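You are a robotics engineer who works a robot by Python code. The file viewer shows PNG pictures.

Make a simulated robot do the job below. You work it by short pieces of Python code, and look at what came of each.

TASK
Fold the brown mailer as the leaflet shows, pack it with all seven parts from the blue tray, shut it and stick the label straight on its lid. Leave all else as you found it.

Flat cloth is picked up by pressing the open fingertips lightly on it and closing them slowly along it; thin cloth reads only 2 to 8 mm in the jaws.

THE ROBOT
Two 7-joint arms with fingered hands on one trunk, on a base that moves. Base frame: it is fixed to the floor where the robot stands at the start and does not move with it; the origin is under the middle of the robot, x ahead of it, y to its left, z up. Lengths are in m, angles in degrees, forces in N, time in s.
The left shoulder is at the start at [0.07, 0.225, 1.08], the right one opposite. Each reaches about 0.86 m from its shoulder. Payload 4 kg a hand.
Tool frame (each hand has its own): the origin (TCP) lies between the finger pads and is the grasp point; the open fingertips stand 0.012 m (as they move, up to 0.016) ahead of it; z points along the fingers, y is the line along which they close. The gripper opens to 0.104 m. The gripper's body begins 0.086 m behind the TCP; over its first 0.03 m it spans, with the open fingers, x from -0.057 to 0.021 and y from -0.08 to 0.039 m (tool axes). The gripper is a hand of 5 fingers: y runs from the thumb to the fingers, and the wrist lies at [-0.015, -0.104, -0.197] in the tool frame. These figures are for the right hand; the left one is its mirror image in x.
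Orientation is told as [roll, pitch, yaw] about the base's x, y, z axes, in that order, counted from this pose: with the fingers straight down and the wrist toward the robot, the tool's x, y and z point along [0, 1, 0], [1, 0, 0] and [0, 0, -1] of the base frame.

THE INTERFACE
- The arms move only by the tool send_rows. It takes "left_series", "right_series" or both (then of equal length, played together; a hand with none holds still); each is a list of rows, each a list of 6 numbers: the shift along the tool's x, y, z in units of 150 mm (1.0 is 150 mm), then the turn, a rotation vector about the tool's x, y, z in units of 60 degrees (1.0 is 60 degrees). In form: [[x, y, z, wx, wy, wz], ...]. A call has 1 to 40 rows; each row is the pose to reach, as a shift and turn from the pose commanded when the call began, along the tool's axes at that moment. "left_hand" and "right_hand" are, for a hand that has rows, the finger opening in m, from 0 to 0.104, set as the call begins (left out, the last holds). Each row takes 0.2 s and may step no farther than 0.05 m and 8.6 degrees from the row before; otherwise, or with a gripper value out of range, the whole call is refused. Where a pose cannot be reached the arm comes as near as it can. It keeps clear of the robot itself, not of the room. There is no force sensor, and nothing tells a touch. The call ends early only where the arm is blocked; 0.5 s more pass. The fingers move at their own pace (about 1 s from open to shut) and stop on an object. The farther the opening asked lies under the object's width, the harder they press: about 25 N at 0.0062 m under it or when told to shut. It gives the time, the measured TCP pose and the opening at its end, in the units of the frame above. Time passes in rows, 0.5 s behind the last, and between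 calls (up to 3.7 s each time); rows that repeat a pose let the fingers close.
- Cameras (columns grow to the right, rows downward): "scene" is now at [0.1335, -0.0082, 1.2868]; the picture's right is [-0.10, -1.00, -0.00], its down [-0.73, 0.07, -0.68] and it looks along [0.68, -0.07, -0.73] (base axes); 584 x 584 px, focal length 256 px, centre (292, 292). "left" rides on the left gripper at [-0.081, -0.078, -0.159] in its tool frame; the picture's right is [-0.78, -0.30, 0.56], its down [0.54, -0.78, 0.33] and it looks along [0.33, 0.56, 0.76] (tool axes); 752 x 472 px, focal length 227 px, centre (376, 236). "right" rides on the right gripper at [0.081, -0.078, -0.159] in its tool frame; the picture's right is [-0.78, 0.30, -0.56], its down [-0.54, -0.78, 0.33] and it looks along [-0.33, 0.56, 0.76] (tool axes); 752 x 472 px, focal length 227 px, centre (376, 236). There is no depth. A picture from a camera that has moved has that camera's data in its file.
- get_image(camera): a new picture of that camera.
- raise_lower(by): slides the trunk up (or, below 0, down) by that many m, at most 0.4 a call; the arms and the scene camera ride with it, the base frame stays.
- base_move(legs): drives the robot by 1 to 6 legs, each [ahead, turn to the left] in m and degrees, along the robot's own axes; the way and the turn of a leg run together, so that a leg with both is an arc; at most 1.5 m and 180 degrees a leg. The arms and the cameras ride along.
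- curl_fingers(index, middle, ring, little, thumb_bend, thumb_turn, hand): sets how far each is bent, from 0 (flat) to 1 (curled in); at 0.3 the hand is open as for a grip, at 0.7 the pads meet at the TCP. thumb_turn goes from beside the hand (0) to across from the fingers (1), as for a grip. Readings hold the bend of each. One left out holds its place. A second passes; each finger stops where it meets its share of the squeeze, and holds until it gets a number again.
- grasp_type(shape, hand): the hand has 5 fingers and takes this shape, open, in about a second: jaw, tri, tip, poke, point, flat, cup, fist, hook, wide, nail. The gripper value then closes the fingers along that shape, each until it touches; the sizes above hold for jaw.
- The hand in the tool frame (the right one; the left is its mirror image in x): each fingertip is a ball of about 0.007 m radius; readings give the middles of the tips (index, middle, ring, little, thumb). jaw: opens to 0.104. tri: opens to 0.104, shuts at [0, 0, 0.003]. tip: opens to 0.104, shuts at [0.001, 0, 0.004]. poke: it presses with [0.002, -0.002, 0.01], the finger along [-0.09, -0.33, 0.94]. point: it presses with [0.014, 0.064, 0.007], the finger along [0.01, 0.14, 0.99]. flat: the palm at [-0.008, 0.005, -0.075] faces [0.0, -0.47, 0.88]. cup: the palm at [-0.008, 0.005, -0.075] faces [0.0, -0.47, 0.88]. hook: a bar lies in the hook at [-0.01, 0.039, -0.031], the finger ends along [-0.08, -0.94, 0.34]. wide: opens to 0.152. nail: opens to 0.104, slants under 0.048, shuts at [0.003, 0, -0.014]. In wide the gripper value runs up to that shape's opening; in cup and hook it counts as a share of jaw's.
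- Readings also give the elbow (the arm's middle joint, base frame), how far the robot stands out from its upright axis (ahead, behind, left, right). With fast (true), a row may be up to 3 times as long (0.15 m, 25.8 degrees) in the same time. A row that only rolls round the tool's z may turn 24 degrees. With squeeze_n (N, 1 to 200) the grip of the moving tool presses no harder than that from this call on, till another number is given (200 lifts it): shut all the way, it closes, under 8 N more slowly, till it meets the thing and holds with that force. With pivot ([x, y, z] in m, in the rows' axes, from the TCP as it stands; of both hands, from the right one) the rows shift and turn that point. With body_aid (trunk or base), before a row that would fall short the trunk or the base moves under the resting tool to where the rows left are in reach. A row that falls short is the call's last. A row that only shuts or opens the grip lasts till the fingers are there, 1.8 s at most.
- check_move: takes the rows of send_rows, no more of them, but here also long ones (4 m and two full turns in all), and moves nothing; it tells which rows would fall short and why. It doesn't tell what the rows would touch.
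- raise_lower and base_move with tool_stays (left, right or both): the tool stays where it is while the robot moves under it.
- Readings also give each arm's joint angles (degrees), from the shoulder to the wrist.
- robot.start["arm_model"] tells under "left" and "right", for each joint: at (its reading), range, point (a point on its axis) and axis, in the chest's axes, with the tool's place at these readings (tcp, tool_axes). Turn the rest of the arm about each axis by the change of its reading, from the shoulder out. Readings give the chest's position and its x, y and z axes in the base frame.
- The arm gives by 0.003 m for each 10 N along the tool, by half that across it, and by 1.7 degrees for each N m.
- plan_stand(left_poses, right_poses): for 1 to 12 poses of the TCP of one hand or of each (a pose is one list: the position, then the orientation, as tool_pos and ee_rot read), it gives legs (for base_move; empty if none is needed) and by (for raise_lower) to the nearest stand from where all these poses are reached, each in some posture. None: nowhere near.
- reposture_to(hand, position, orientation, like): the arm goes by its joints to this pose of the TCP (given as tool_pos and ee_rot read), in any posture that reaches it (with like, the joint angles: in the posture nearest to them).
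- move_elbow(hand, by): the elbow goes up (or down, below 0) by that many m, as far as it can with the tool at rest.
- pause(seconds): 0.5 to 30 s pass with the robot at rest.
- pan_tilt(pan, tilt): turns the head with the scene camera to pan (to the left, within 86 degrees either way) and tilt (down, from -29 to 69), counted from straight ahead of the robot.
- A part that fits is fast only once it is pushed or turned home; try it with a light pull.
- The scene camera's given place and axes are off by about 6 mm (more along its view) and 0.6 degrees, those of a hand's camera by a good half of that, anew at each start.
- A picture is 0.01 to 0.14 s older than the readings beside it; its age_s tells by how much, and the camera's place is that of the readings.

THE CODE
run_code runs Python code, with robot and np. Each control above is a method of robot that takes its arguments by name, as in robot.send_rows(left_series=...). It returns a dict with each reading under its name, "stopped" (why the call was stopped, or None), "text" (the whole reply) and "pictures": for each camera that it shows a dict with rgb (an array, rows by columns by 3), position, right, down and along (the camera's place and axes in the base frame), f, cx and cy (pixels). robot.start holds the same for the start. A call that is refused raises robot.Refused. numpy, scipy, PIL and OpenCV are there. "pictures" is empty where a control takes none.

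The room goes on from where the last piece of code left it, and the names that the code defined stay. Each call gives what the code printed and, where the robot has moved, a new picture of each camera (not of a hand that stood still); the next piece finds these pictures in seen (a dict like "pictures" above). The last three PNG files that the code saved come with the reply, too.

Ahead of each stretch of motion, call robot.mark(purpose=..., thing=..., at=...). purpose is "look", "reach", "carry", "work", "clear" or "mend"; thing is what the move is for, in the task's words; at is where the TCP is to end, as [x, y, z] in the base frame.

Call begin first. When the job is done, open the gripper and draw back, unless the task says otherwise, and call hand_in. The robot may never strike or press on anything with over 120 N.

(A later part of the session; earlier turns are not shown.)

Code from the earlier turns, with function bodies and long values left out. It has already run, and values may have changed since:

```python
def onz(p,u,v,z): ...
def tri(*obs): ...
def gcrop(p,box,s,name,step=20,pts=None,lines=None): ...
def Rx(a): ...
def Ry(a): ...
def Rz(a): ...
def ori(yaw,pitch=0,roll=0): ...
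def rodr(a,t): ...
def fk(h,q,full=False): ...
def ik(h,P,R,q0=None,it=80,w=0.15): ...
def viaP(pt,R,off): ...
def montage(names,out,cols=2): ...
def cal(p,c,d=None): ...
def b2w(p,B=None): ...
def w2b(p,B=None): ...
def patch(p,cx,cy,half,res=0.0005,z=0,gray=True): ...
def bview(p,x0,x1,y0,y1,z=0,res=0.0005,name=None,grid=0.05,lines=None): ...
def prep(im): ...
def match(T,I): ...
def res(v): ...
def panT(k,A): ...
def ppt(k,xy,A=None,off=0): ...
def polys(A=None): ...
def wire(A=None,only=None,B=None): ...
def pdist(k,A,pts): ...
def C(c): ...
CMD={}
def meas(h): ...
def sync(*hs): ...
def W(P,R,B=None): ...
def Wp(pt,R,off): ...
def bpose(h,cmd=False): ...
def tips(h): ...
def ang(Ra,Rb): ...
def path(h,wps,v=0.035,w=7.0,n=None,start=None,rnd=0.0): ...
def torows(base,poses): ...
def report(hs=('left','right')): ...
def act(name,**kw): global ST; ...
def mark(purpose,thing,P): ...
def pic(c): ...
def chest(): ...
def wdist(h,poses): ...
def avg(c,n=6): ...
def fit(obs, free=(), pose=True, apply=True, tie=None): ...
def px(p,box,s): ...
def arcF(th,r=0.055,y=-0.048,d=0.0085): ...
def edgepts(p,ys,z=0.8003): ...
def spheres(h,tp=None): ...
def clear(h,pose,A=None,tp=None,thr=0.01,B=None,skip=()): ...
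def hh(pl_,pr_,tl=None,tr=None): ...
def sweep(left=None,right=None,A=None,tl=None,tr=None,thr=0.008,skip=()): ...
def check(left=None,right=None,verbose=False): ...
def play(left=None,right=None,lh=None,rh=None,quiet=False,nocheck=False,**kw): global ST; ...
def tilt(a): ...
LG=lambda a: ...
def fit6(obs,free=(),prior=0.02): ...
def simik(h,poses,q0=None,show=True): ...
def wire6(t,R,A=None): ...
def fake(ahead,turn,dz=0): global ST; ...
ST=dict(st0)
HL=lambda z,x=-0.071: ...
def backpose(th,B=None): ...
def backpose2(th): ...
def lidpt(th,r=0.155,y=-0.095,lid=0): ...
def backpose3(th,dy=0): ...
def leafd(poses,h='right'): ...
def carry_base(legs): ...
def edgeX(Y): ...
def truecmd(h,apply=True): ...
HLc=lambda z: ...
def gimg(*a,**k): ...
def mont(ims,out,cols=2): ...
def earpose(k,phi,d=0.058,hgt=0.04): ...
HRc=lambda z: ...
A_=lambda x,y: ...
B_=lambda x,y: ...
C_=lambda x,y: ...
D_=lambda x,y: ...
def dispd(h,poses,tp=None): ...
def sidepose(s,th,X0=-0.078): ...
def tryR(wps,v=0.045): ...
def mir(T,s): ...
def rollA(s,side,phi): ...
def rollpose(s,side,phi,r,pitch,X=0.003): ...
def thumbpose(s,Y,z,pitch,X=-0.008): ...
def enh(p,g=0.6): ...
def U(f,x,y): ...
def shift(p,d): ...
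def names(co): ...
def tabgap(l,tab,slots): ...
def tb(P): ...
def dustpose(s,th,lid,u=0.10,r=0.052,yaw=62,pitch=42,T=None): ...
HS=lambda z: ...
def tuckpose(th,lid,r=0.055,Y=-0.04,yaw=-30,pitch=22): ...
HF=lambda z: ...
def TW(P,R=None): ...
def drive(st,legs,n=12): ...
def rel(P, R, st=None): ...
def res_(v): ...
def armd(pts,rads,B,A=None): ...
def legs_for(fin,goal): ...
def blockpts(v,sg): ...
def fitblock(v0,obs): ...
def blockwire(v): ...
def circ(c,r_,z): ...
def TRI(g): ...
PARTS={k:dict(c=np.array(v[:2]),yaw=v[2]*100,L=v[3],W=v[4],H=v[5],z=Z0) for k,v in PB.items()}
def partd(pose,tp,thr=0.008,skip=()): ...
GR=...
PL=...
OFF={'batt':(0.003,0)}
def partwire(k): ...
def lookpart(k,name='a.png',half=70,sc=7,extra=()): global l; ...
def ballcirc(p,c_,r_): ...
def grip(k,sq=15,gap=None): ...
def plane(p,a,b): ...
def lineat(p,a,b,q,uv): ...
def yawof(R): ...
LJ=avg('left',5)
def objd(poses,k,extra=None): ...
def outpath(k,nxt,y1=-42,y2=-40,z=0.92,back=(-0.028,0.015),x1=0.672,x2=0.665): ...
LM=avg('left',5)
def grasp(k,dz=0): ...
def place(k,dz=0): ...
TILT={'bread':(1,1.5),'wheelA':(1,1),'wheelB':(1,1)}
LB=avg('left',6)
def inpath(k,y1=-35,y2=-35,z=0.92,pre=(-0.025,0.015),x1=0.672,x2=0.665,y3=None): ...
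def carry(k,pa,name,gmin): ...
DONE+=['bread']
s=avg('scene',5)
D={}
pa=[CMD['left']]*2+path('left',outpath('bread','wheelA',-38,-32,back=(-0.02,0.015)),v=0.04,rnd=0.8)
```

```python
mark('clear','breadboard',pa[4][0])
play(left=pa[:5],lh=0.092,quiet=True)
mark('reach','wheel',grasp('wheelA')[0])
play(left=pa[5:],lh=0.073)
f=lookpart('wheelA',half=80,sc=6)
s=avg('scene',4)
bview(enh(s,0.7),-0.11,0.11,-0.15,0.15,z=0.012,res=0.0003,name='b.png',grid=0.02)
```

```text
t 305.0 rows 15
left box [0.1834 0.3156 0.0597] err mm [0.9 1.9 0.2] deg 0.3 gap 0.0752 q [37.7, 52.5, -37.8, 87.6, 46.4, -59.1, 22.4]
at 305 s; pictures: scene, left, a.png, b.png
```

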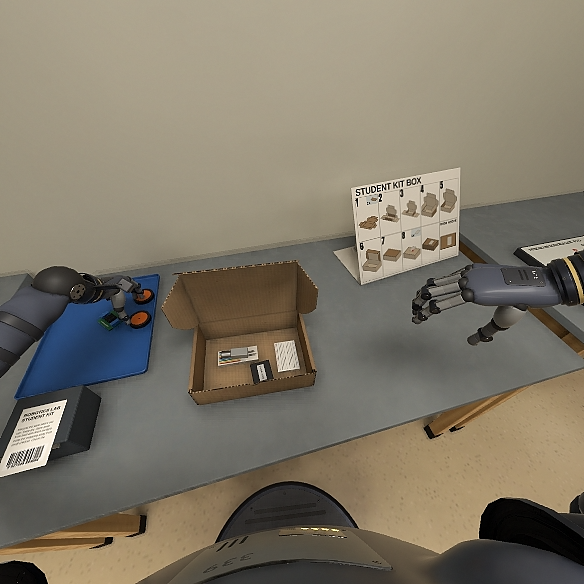

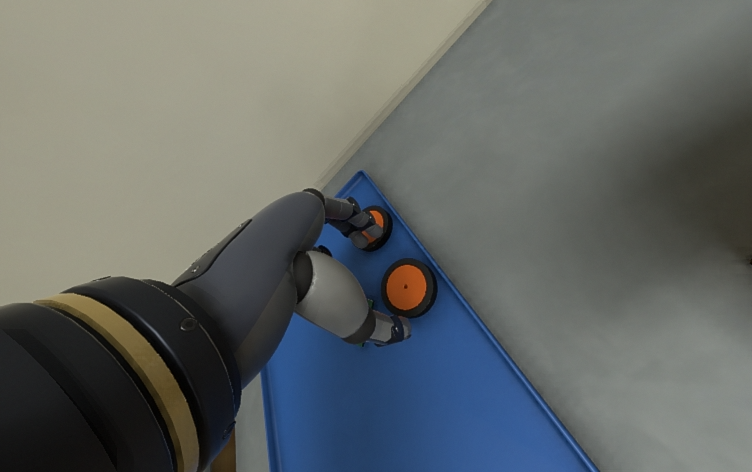

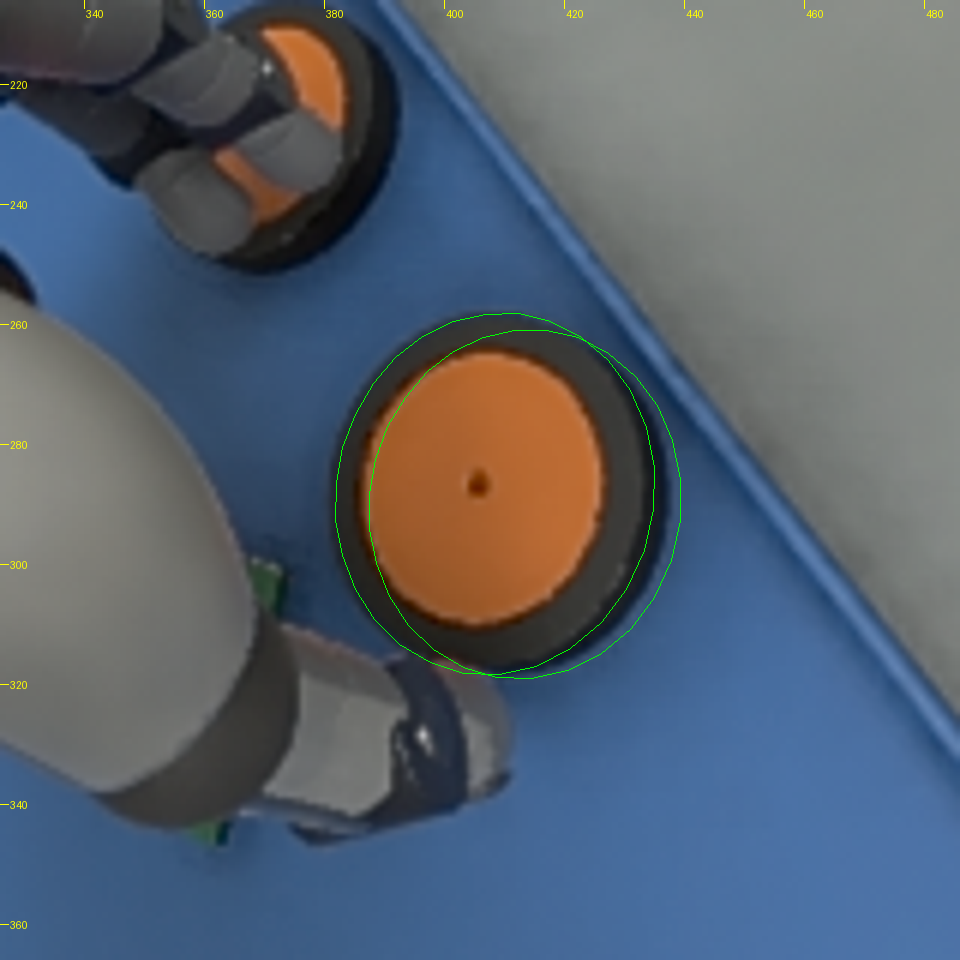

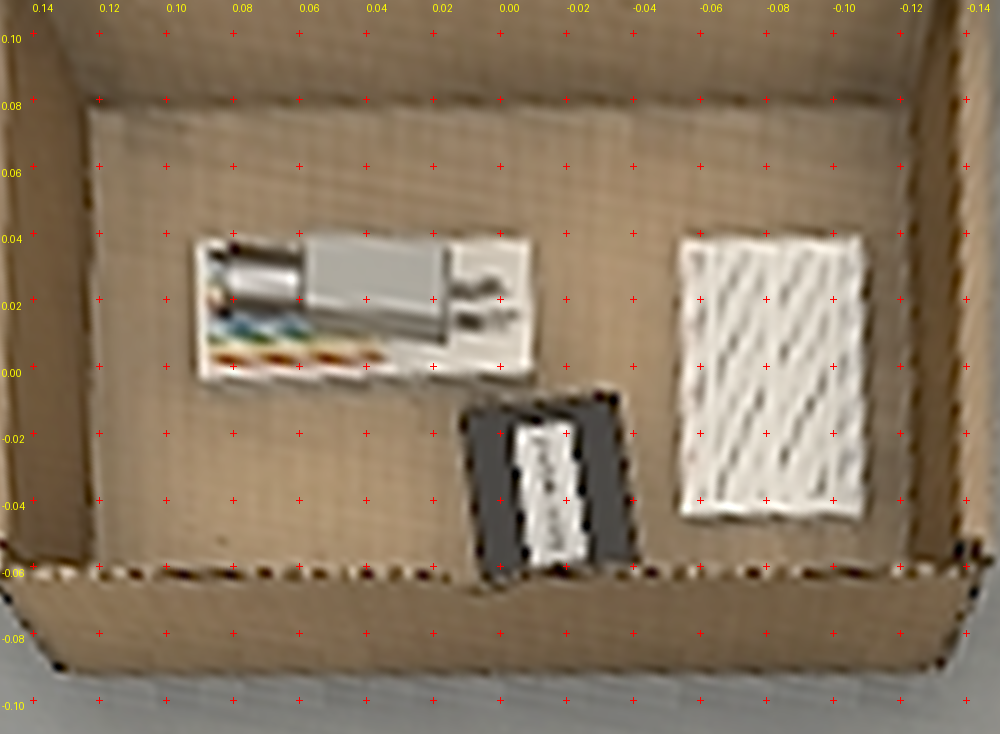

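```python
grip('wheelA',sq=12)
f=lookpart('wheelA',half=80,sc=6);print(meas('left')[0])
GR['wheelA']=(0,0.058,0.074,round(meas('left')[0][2]-0.8043-0.0008,4));print(GR['wheelA'])
PL['wheelA']=(0.0,-0.075,0.009,-8)
pa=path('left',inpath('wheelA',-32,-38,pre=(-0.025,0.015)),v=0.04,rnd=0.8);tp=TRI(0.058)
sweep(left=pa[:-1],tl=tp,thr=0.014);print(wdist('left',pa).round(2),min(objd(pa,'wheelA')),dispd('left',pa,tp),check(pa))
print(clear('left',pa[-1],tp=TRI(0.07),thr=0.015))
```

```text
at grasp [ 0.3 -0.6  1.2]
t 307.1 rows 1
left box [0.1829 0.3126 0.0153] err mm [ 0.4 -1.   0.8] deg 0.3 gap 0.0546 q [34.9, 50.0, -38.8, 83.4, 44.0, -54.1, 21.8]
gap 0.0546 [[-0.0086, 0.0311, 0.0042], [0.0086, 0.028, 0.0029], [0.025, -0.0068, -0.0546], [0.0367, -0.0081, -0.0618], [0.0007, -0.0413, 0.0026]]
[0.8843 0.2777 0.8156]
(0, 0.058, 0.074, np.float64(0.0105))
8 L {'dustL:middle': 12} R {} 
[0.5  0.48 0.44 0.41 0.38 0.35 0.32 0.29 0.27 0.26 0.26 0.27 0.28 0.3  0.33 0.37 0.39 0.4  0.41] (17, 'innerR') 0.081 True
{'floor:thumb_tip': 8, 'floor:index_tip': 9, 'floor:middle_tip': 9, 'table:thumb_tip': 11, 'table:index_tip': 11, 'table:middle_tip': 11}
at 307 s; pictures: scene, left, a.png
```

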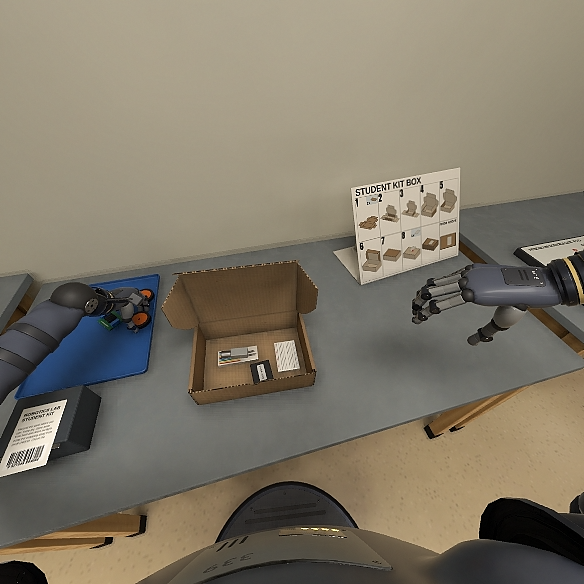

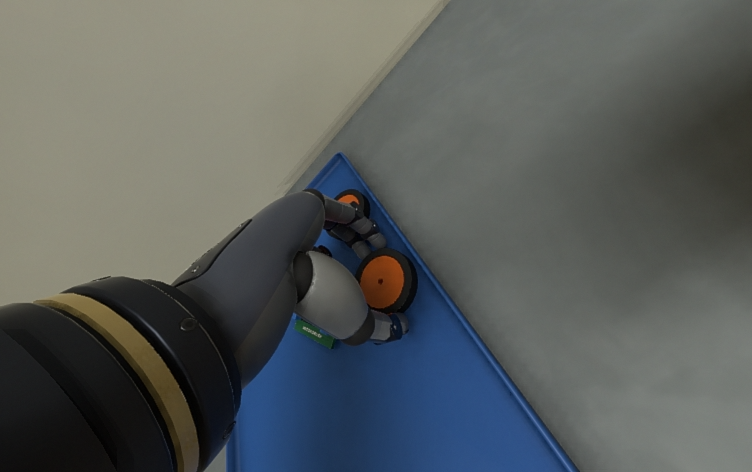

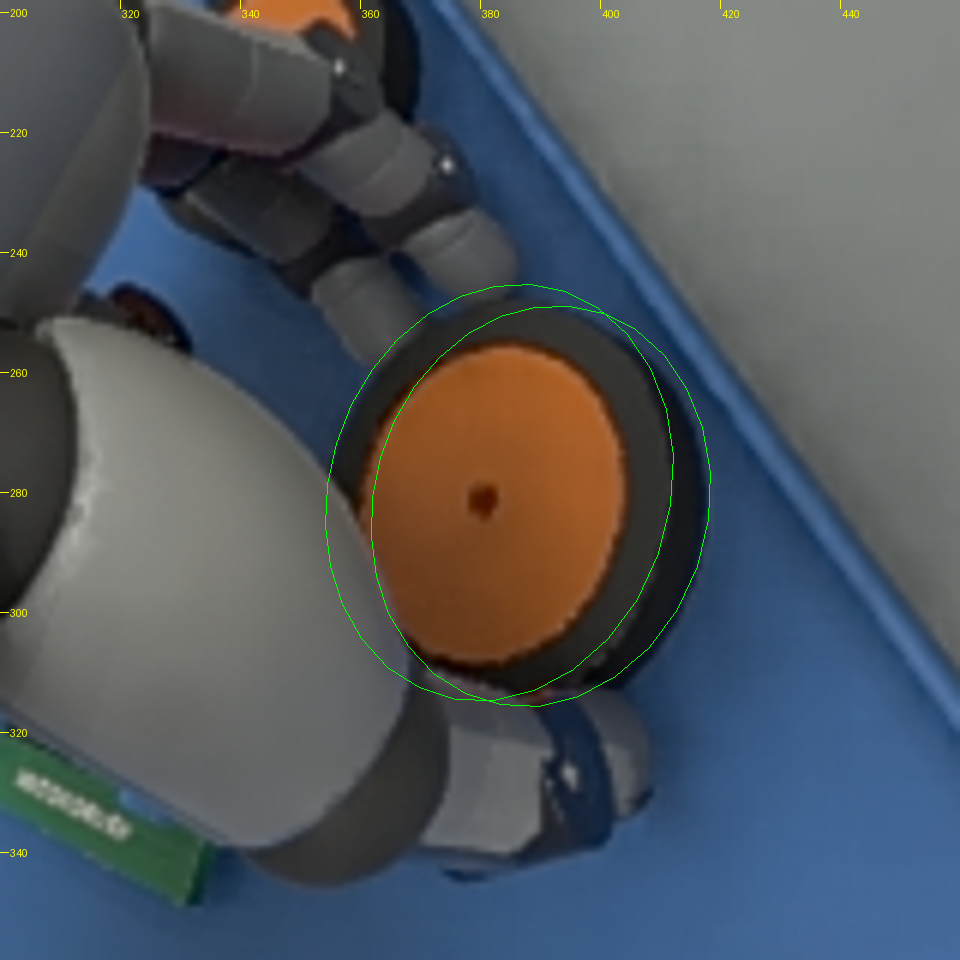

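```python
PL['wheelA']=(0.003,-0.076,0.009,-8)
pa=path('left',inpath('wheelA',-34,-40,pre=(-0.025,0.015),x1=0.669),v=0.04,rnd=0.8)
sweep(left=pa[:-1],tl=tp,thr=0.012)
carry('wheelA',pa,'wheel',0.046);print(ST['left_fingertips'])
```

```text
gap after lift 0.0484
t 311.9 rows 17
left box [ 0.0043 -0.0791  0.0247] err mm [ 1.3 -3.1  2.9] deg 0.2 gap 0.0478 q [35.3, 11.7, -65.2, 106.9, 3.2, -93.9, 62.6]
[[-0.009, 0.0269, 0.0039], [0.0089, 0.0268, 0.0043], [0.025, -0.0055, -0.0648], [0.0363, -0.0057, -0.0717], [0.0008, -0.0393, 0.0024]]
at 312 s; pictures: scene, left
```

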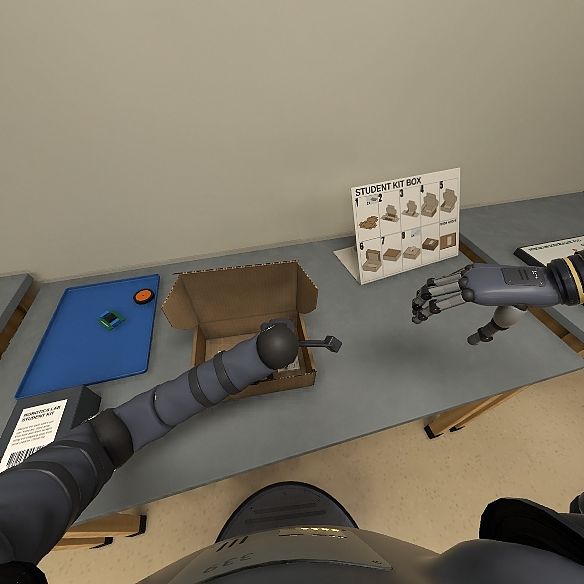

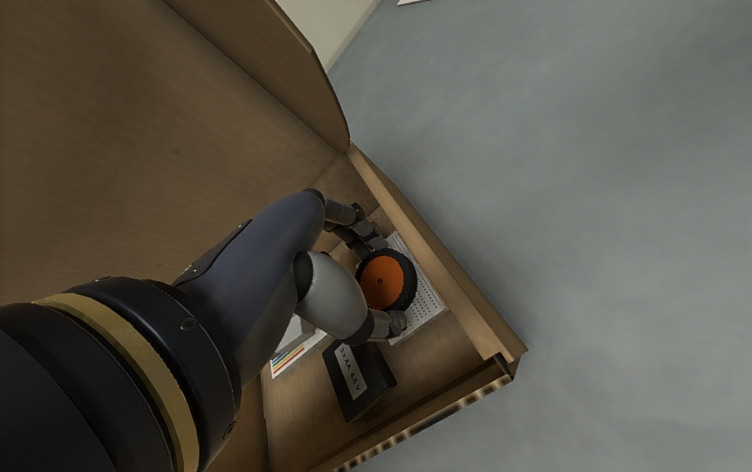

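```python
DONE+=['wheelA']
P,R=CMD['left'];st=(P+[0,0,0.002],R)
pa=[st]*2+path('left',outpath('wheelA','wheelB',-40,-34,back=(-0.025,0.015),x1=0.669),v=0.04,rnd=0.8,start=st)
sweep(left=pa[2:],tl=TRI(0.074),thr=0.010);print(wdist('left',pa).round(2),len(pa))
mark('clear','wheel',pa[4][0])
play(left=pa[:5],lh=0.073,quiet=True)
mark('reach','second wheel',grasp('wheelB')[0])
play(left=pa[5:])
f=lookpart('wheelB',half=80,sc=6)
s=avg('scene',4)
bview(enh(s,0.7),-0.11,0.11,-0.15,0.15,z=0.022,res=0.0003,name='b.png',grid=0.02)
```

```text
[0.41 0.41 0.4  0.38 0.36 0.33 0.31 0.29 0.27 0.27 0.27 0.28 0.31 0.34 0.37 0.4  0.44 0.47 0.51 0.54 0.58] 21
t 317.1 rows 16
left box [0.2714 0.3213 0.0598] err mm [-0.6 -0.8  0.3] deg 0.4 gap 0.0731 q [51.6, 38.8, -38.7, 59.1, 50.0, -56.4, 3.1]
at 317 s; pictures: scene, left, a.png, b.png
```

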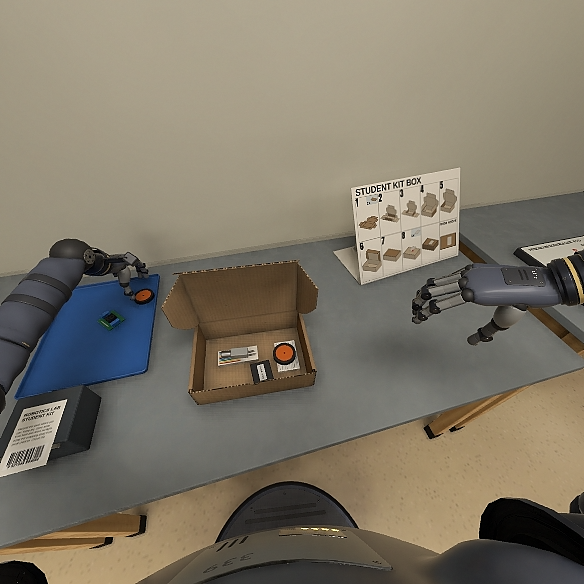

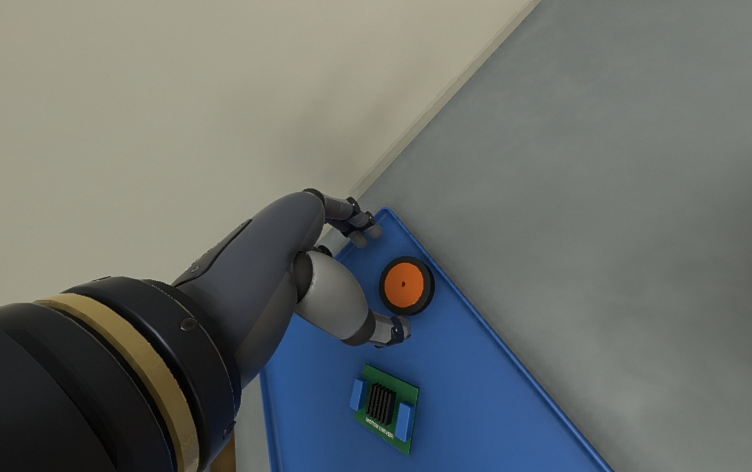

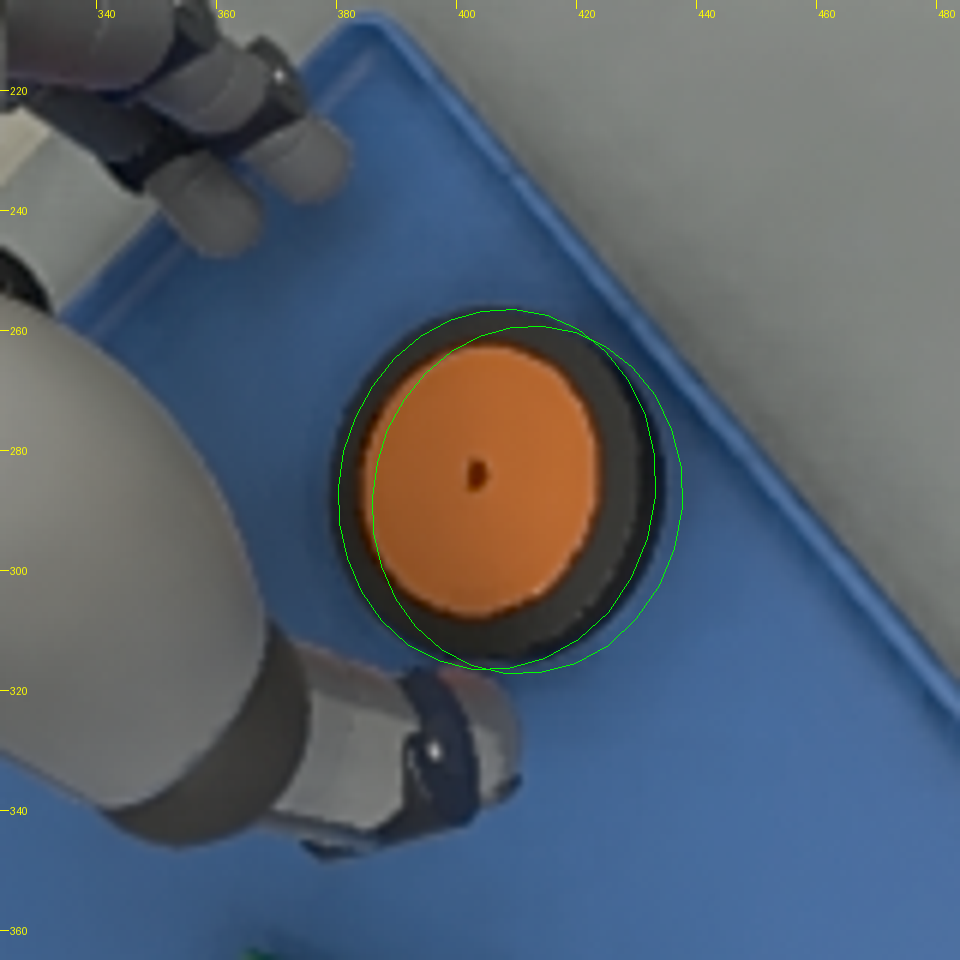

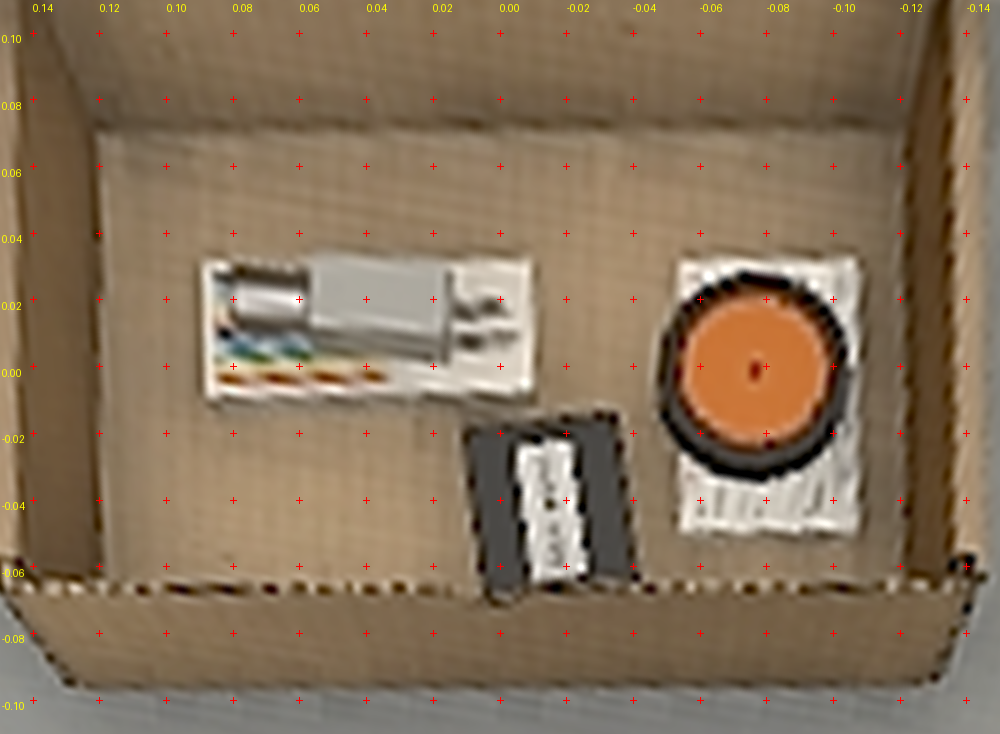

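```python
LW=avg('left',5)
OFF['wheelB']=(0.001,0.001)
grip('wheelB',sq=12)
tp_=np.array(ST['left_fingertips']);cy=(min(tp_[0,1],tp_[1,1])+tp_[4,1])/2;print(meas('left')[0],cy)
GR['wheelB']=(-2,0.058,0.074,round(meas('left')[0][2]-0.8043-0.0008,4))
PL['wheelB']=(-0.002-cy,-0.075,0.0215,-8)
f=lookpart('wheelB',half=80,sc=6)
if 0.048<ST['left_finger_gap']<0.06:
    pa=path('left',inpath('wheelB',-34,-40,pre=(-0.025,0.015),x1=0.669),v=0.04,rnd=0.8)
    sweep(left=pa[:-1],tl=tp,thr=0.012);print(min(objd(pa,'wheelB')))
    carry('wheelB',pa,'second wheel',0.044);print(ST['left_fingertips'])
```

```text
at grasp [-0.  -0.6  1.9]
t 319.9 rows 1
left box [0.2731 0.322  0.0169] err mm [-0.  -1.   2.4] deg 0.5 gap 0.0493 q [49.9, 36.1, -38.8, 53.0, 49.9, -50.9, 0.0]
gap 0.0493 [[-0.0077, 0.0307, 0.0042], [0.0087, 0.0298, 0.0043], [0.0252, -0.0074, -0.0609], [0.0355, -0.0072, -0.0679], [0.0, -0.0357, 0.003]]
[0.9733 0.2949 0.8172] -0.0029500000000000012
(18, 'innerR')
gap after lift 0.0486
t 325.0 rows 19
left box [ 0.0029 -0.074   0.0367] err mm [2.  1.  0.8] deg 0.3 gap 0.0488 q [35.3, 11.5, -63.6, 108.8, 3.5, -96.1, 61.2]
[[-0.0089, 0.0299, 0.0034], [0.0088, 0.0311, 0.0043], [0.0247, -0.0042, -0.0656], [0.0376, -0.0063, -0.0695], [0.0008, -0.0343, 0.003]]
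at 325 s; pictures: scene, left, a.png
```

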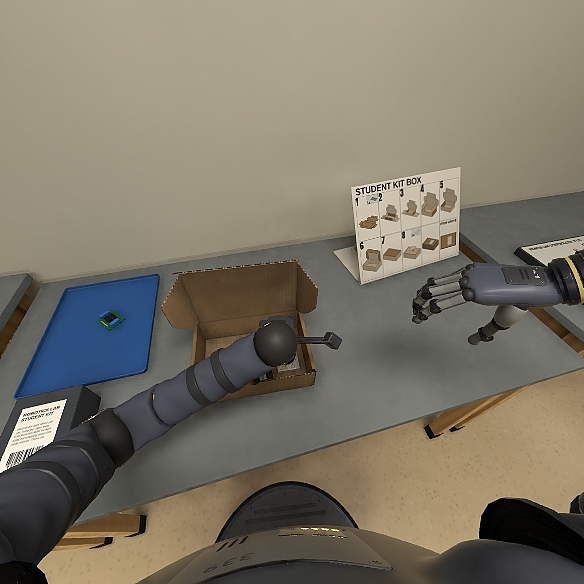

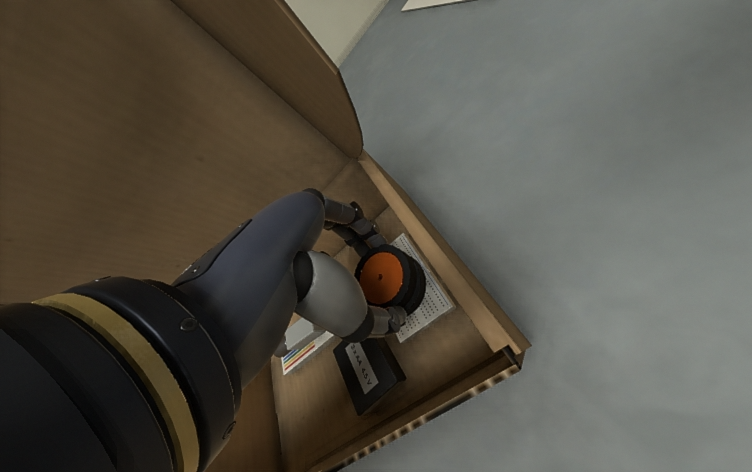

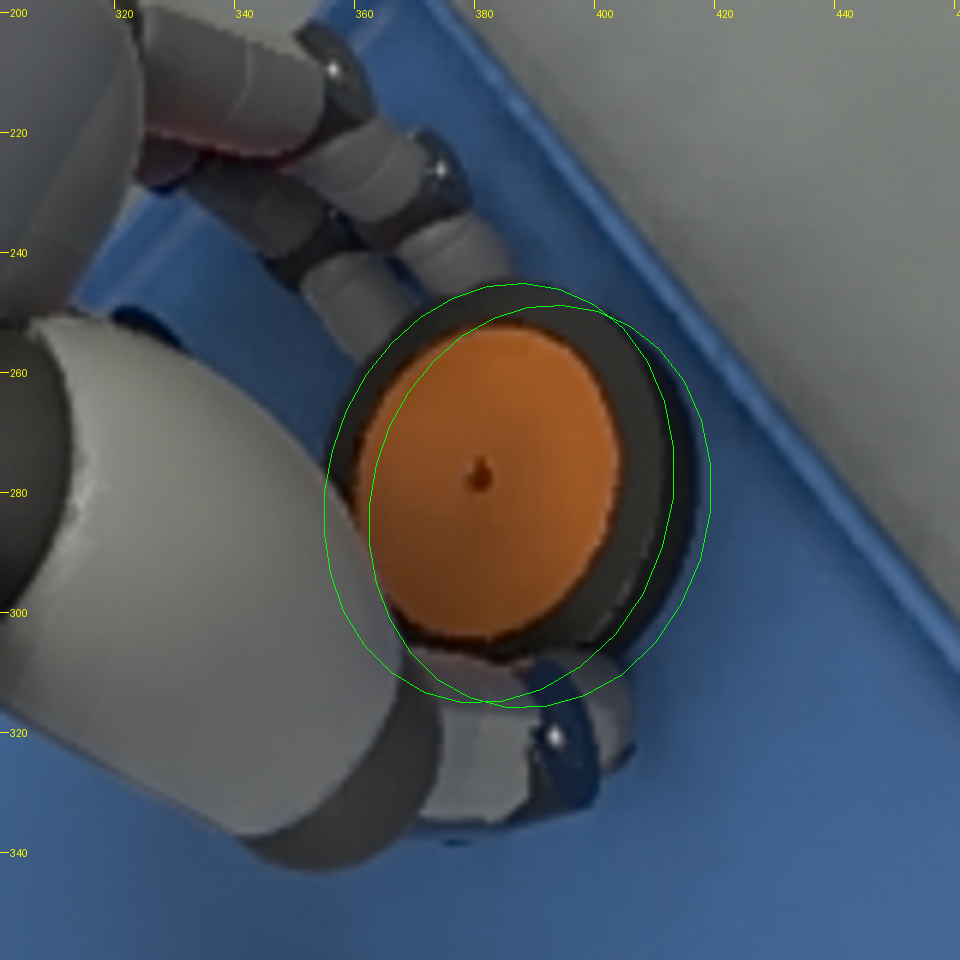

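```python
gcrop(enh(LW,0.7),(340,355,430,465),9,'a.png',step=10)
GR['driver']=(-37.8,0.023,0.062,0.0145)
for a,x,y in ((0,-0.034,0.06),(-10,-0.034,0.06),(-20,-0.034,0.06),(-85,-0.04,0.052),(-70,-0.04,0.052)):
    PL['driver']=(x,y,0,a)
    print(a,[clear('left',place('driver',dz),tp=TRI(g),thr=0.015,skip=['floor']) for g,dz in ((0.023,0),(0.036,0),(0.06,0),(0.036,0.04))],objd([place('driver')],'driver'),wdist('left',[place('driver',0.09)]))
```

```text
0 [{'front:thumb': 6, 'table:index_tip': 6, 'table:middle_tip': 6, 'table:thumb_tip': 6, 'stripL:little': 11, 'innerL:little': 11, 'table:middle': 12, 'stripL:palm': 13, 'innerL:palm': 13, 'table:index': 13}, {'front:thumb': 3, 'table:index_tip': 6, 'table:middle_tip': 6, 'table:thumb_tip': 6, 'stripL:little': 11, 'innerL:little': 11, 'table:middle': 12, 'stripL:palm': 13, 'innerL:palm': 13, 'table:index': 13}, {'front:thumb': -1, 'table:index_tip': 6, 'table:middle_tip': 6, 'table:thumb_tip': 6, 'front:thumb_tip': 7, 'stripL:little': 11, 'innerL:little': 11, 'stripL:palm': 13, 'innerL:palm': 13, 'table:middle': 13, 'table:index': 14}, {'front:thumb': 9}] [(28, 'front')] [0.2833]
-10 [{'front:thumb': 6, 'table:index_tip': 6, 'table:middle_tip': 6, 'table:thumb_tip': 6, 'table:middle': 12, 'table:index': 13}, {'front:thumb': 3, 'table:index_tip': 6, 'table:middle_tip': 6, 'table:thumb_tip': 6, 'table:middle': 12, 'table:index': 13}, {'front:thumb': -1, 'table:index_tip': 6, 'table:middle_tip': 6, 'table:thumb_tip': 6, 'front:thumb_tip': 8, 'table:middle': 13, 'table:index': 14}, {'front:thumb': 10}] [(23, 'front')] [0.2792]
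-20 [{'table:index_tip': 6, 'table:middle_tip': 6, 'table:thumb_tip': 6, 'front:thumb': 7, 'table:middle': 12, 'table:index': 13}, {'front:thumb': 5, 'table:index_tip': 6, 'table:middle_tip': 6, 'table:thumb_tip': 6, 'table:middle': 12, 'table:index': 13}, {'front:thumb': 1, 'table:index_tip': 6, 'table:middle_tip': 6, 'table:thumb_tip': 6, 'front:thumb_tip': 9, 'table:middle': 13, 'table:index': 14}, {'front:thumb': 11}] [(19, 'front')] [0.2794]
-85 [{'table:index_tip': 6, 'table:middle_tip': 6, 'table:thumb_tip': 6, 'dustL:wrist': 11, 'table:middle': 12, 'table:index': 13}, {'table:index_tip': 6, 'table:middle_tip': 6, 'table:thumb_tip': 6, 'dustL:wrist': 11, 'table:middle': 12, 'table:index': 13}, {'table:index_tip': 6, 'table:middle_tip': 6, 'table:thumb_tip': 6, 'dustL:wrist': 11, 'table:middle': 13, 'table:index': 14}, {}] [(13, 'front')] [0.3542]
-70 [{'table:index_tip': 6, 'table:middle_tip': 6, 'table:thumb_tip': 6, 'table:middle': 12, 'table:index': 13}, {'table:index_tip': 6, 'table:middle_tip': 6, 'table:thumb_tip': 6, 'table:middle': 12, 'table:index': 13}, {'table:index_tip': 6, 'table:middle_tip': 6, 'table:thumb_tip': 6, 'table:middle': 13, 'table:index': 14}, {}] [(9, 'front')] [0.3285]
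at 325 s; pictures: a.png
```

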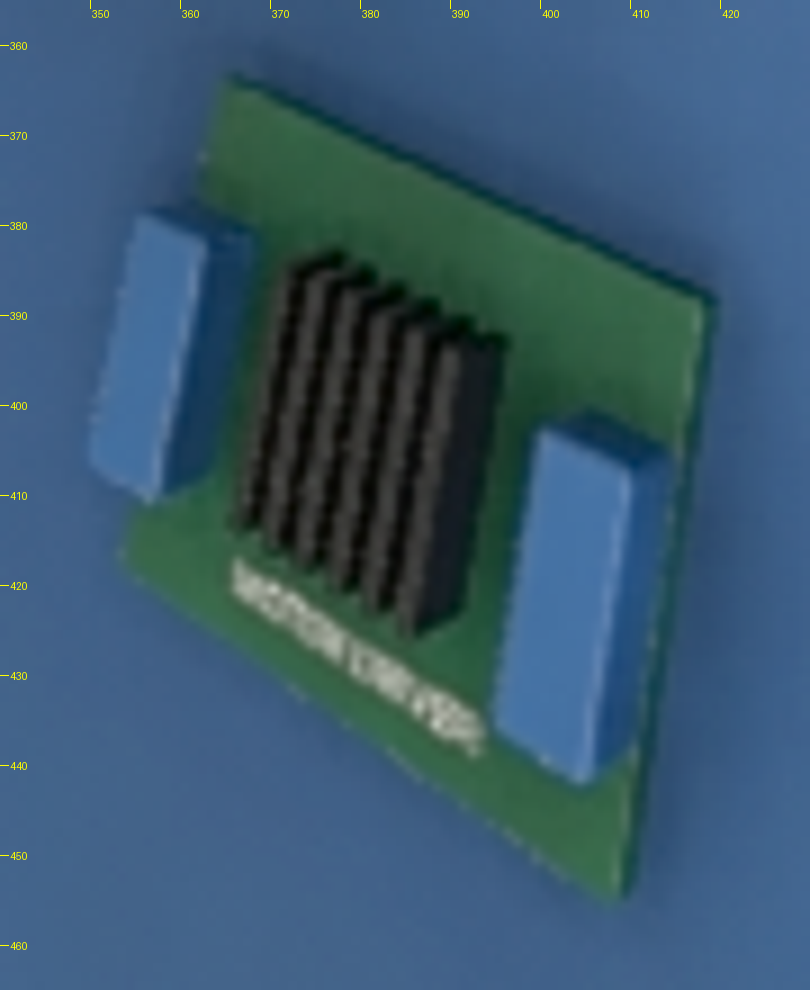

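```python
for n,a,b,c in (('pcb nl',(424,193.7),(545.5,222),(408.3,455.3)),('pcb nr',(423,160),(530.5,173.5),(418,388.5)),('pcb fl',(380.3,205.5),(468,238),(353,418.3)),('pcb fr',(379.8,175.5),(461,195),(364.7,363.5)),
   ('termN a',(420,180),(540.3,203),(405,442.3)),('termN b',(420,163),(533.5,178.7),(410.2,407)),('termN c',(412.2,182.3),(526.7,206.7),(394.7,436.3)),('termN d',(412.2,165.3),(520,182.3),(399.7,402.3)),
   ('termF a',(376.2,194.3),(463,222.5),(349.7,406.7)),('termF b',(377,178.3),(460,200.3),(355.3,378.3)),('termF c',(383,191.8),(473.7,220),(357.3,411)),
   ('sink nl',(404.8,183.7),(511,209),(386,425.7)),('sink nr',(404.8,167.3),(506,184.5),(391,393.3)),('sink fl',(389.7,188.3),(484.5,215.5),(365.5,413.3)),('sink fr',(390,172.3),(480.5,192.3),(370.7,384))):
    X,e=tri((LJ,*a),(LB,*b),(LW,*c));D[n]=X;print(n,X.round(4),e,((X-[0.8903,0.362,0.8043])@Rz(52.2)).round(4))
```

```text
pcb nl [0.8542 0.3535 0.8079] [0.0013, 0.0005, 0.001] [-0.0288  0.0233  0.0036]
pcb nr [0.8913 0.3241 0.8085] [0.0014, 0.0004, 0.0011] [-0.0294 -0.024   0.0042]
pcb fl [0.8906 0.4    0.8087] [0.0013, 0.0007, 0.0007] [0.0302 0.023  0.0044]
pcb fr [0.9283 0.3716 0.8088] [0.0007, 0.0005, 0.0004] [ 0.0308 -0.0241  0.0045]
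termN a [0.8638 0.346  0.8185] [0.0013, 0.0007, 0.0007] [-0.0289  0.0112  0.0142]
termN b [0.8821 0.3313 0.8183] [0.0014, 0.0002, 0.0012] [-0.0293 -0.0123  0.014 ]
termN c [0.8692 0.3535 0.8189] [0.001, 0.0006, 0.0006] [-0.0197  0.0114  0.0146]
termN d [0.8877 0.3388 0.8193] [0.0013, 0.0004, 0.001] [-0.0199 -0.0122  0.015 ]
termF a [0.9    0.3928 0.8183] [0.0009, 0.0009, 0.0004] [0.0303 0.0113 0.014 ]
termF b [0.9184 0.378  0.8189] [0.0009, 0.0005, 0.0005] [ 0.0299 -0.0124  0.0146]
termF c [0.8944 0.3851 0.8181] [0.0013, 0.0008, 0.0006] [0.0208 0.0109 0.0138]
sink nl [0.8775 0.3602 0.8172] [0.0011, 0.001, 0.0005] [-0.0093  0.009   0.0129]
sink nr [0.8959 0.3453 0.8179] [0.0011, 0.0005, 0.0007] [-0.0097 -0.0147  0.0136]
sink fl [0.8903 0.3766 0.8179] [0.0015, 0.0008, 0.0009] [0.0115 0.009  0.0136]
sink fr [0.9084 0.3619 0.819 ] [0.0015, 0.0005, 0.0011] [ 0.011  -0.0143  0.0147]
at 325 s; pictures: none, as the robot has not moved
```

```python
DONE+=['wheelB']
PARTS['driver'].update(c=np.array([0.8905,0.362]),yaw=51.6)
GR['driver']=(-38.4,0.023,0.045,0.0127);OFF['driver']=(0.0,0.0022);TILT['driver']=(1,1);PL['driver']=(-0.031,0.058,0,-4)
print(grasp('driver')[0])
pa=[CMD['left']]*2+path('left',outpath('wheelB','driver',-42,-40,back=(-0.025,0.015),x1=0.669),v=0.04,rnd=0.8)
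sweep(left=pa[2:],tl=TRI(0.072),thr=0.010);print(wdist('left',pa).round(2),len(pa))
mark('clear','second wheel',pa[4][0])
play(left=pa[:5],lh=0.070,quiet=True)
mark('reach','motor driver',grasp('driver')[0])
play(left=pa[5:],lh=0.054)
sink=[D[k] for k in ('sink nl','sink nr','sink fr','sink fl','sink nl')]
f=lookpart('driver',half=70,sc=7,extra=[sink])
```

```text
[0.8922 0.3606 0.817 ]
[0.4  0.4  0.4  0.38 0.35 0.32 0.3  0.28 0.27 0.27 0.28 0.29 0.32 0.36 0.4  0.43 0.47 0.51 0.55 0.59] 20
t 331.7 rows 15
left box [0.1979 0.3925 0.0609] err mm [-0.1 -2.  -0.8] deg 0.3 gap 0.0539 q [47.8, 49.8, -33.6, 54.6, 86.0, -66.2, -54.1]
at 332 s; pictures: scene, left, a.png
```

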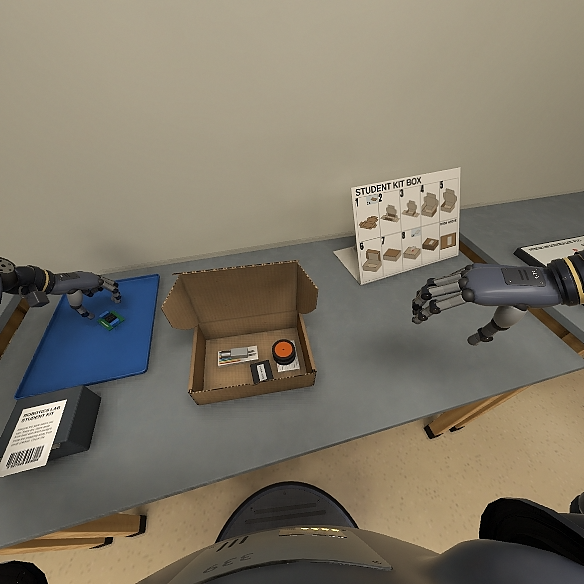

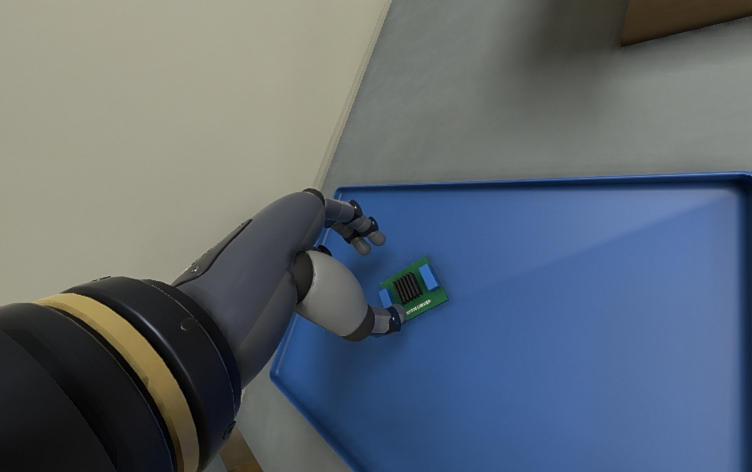

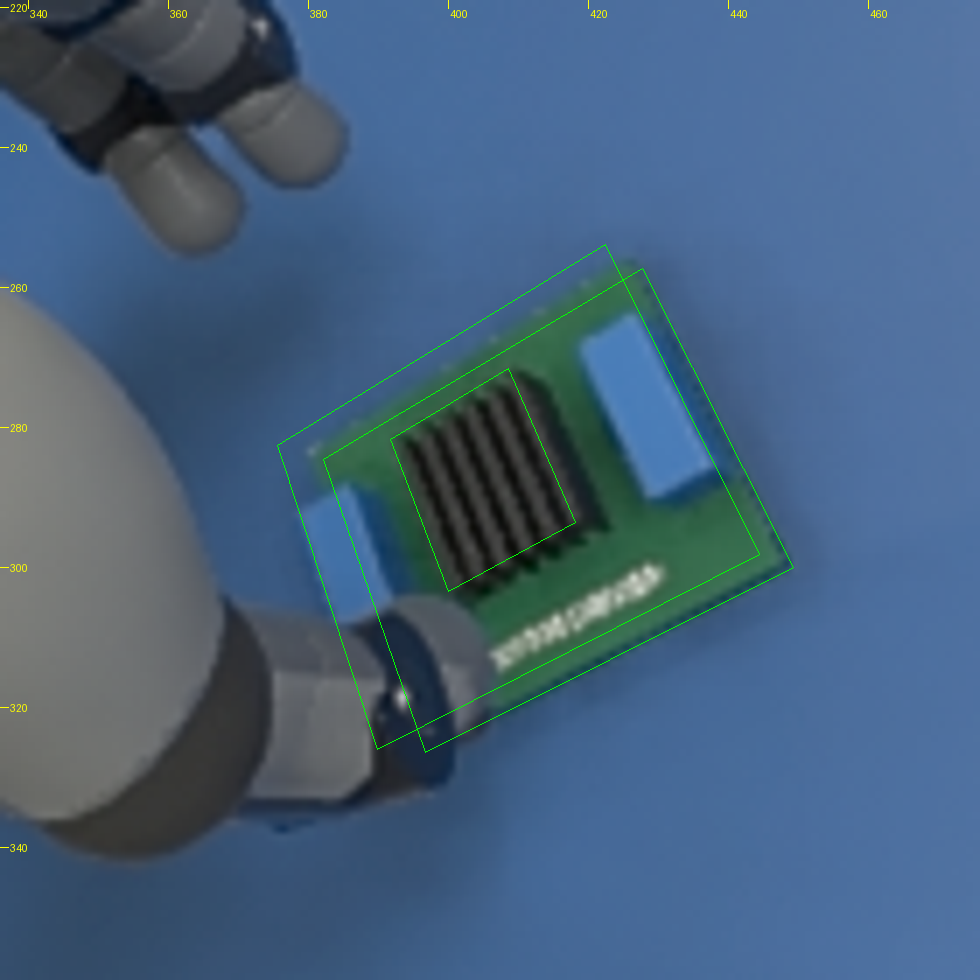

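```python
grip('driver',sq=12)
f=lookpart('driver',half=70,sc=7,extra=[sink]);print(meas('left')[0])
```

```text
at grasp [ 0.3 -1.  -1. ]
t 334.0 rows 1
left box [0.1985 0.3926 0.0181] err mm [ 0.5 -1.9  1.4] deg 0.3 gap 0.0368 q [45.8, 46.6, -33.0, 48.9, 86.2, -63.0, -59.5]
gap 0.0368 [[-0.0081, 0.0189, 0.0033], [0.0087, 0.0196, 0.0047], [0.0248, -0.0073, -0.0548], [0.0376, -0.0075, -0.0618], [-0.0002, -0.0357, 0.003]]
[0.8929 0.3588 0.8184]
at 334 s; pictures: scene, left, a.png
```

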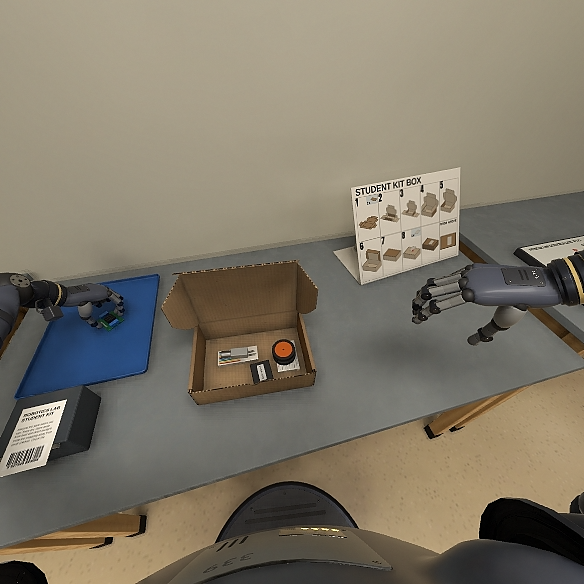

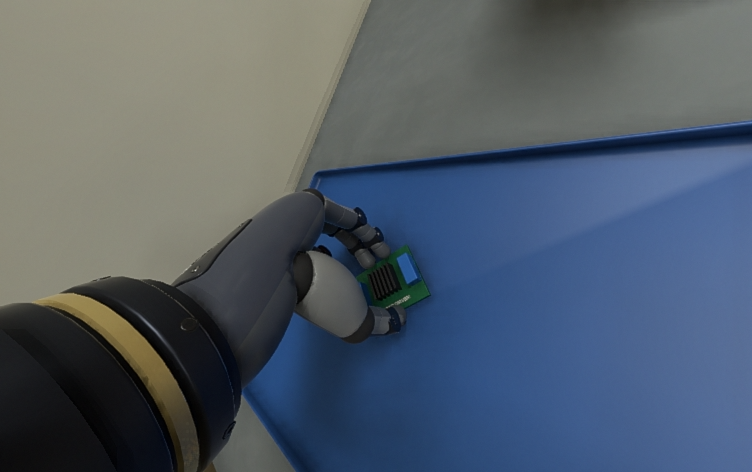

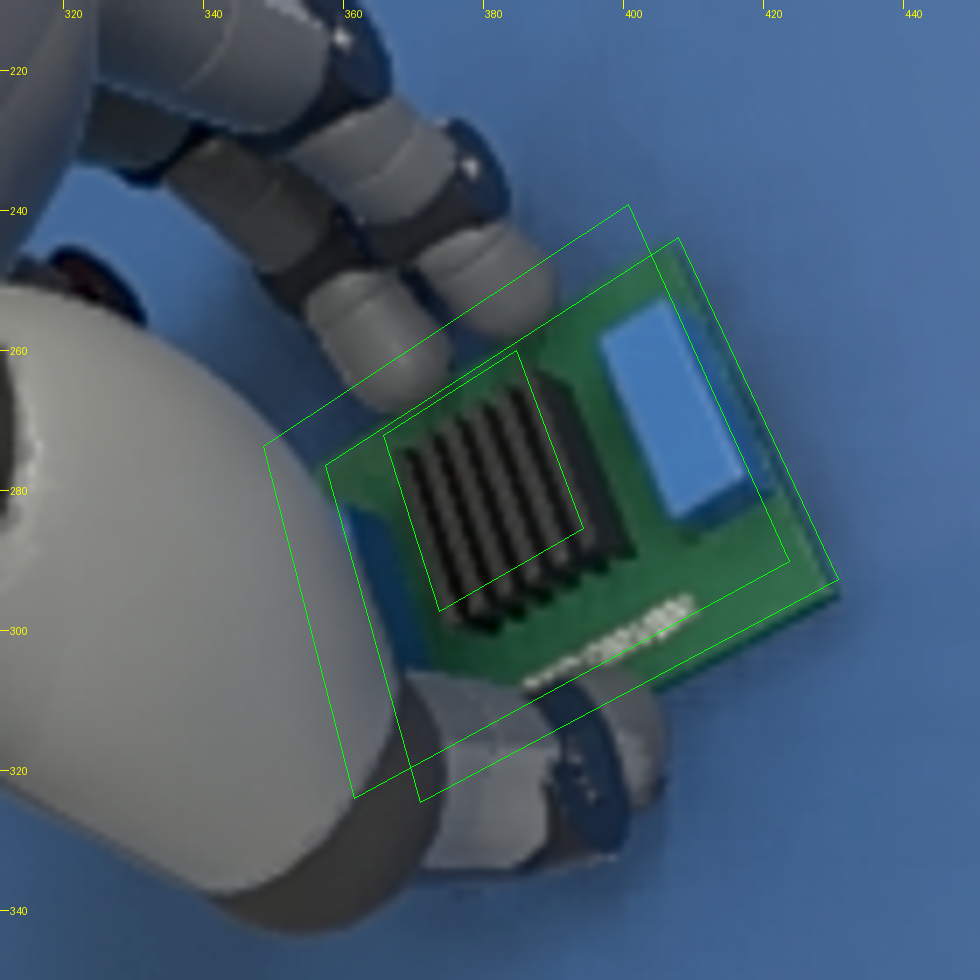

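```python
P,R=CMD['left'];P1=P+[0,0,0.0032]+R@np.array([0,-0.003,0])
mark('reach','motor driver',P1)
play(left=[(P1,R)]*4,lh=0.0,squeeze_n=14)
print(ST['left_fingertips'],meas('left')[0])
f=lookpart('driver',half=70,sc=7,extra=[sink])
```

```text
t 335.3 rows 4
left box [0.1969 0.3961 0.0203] err mm [ 1.1 -0.5  0.5] deg 0.3 gap 0.0279 q [45.5, 47.1, -32.8, 49.5, 86.3, -63.3, -59.3]
[[-0.0093, 0.016, 0.0045], [0.0088, 0.0181, 0.0043], [0.0251, -0.005, -0.0644], [0.0374, -0.006, -0.0692], [0.0016, -0.0299, 0.0039]] [0.891  0.3621 0.8206]
at 335 s; pictures: scene, left, a.png
```

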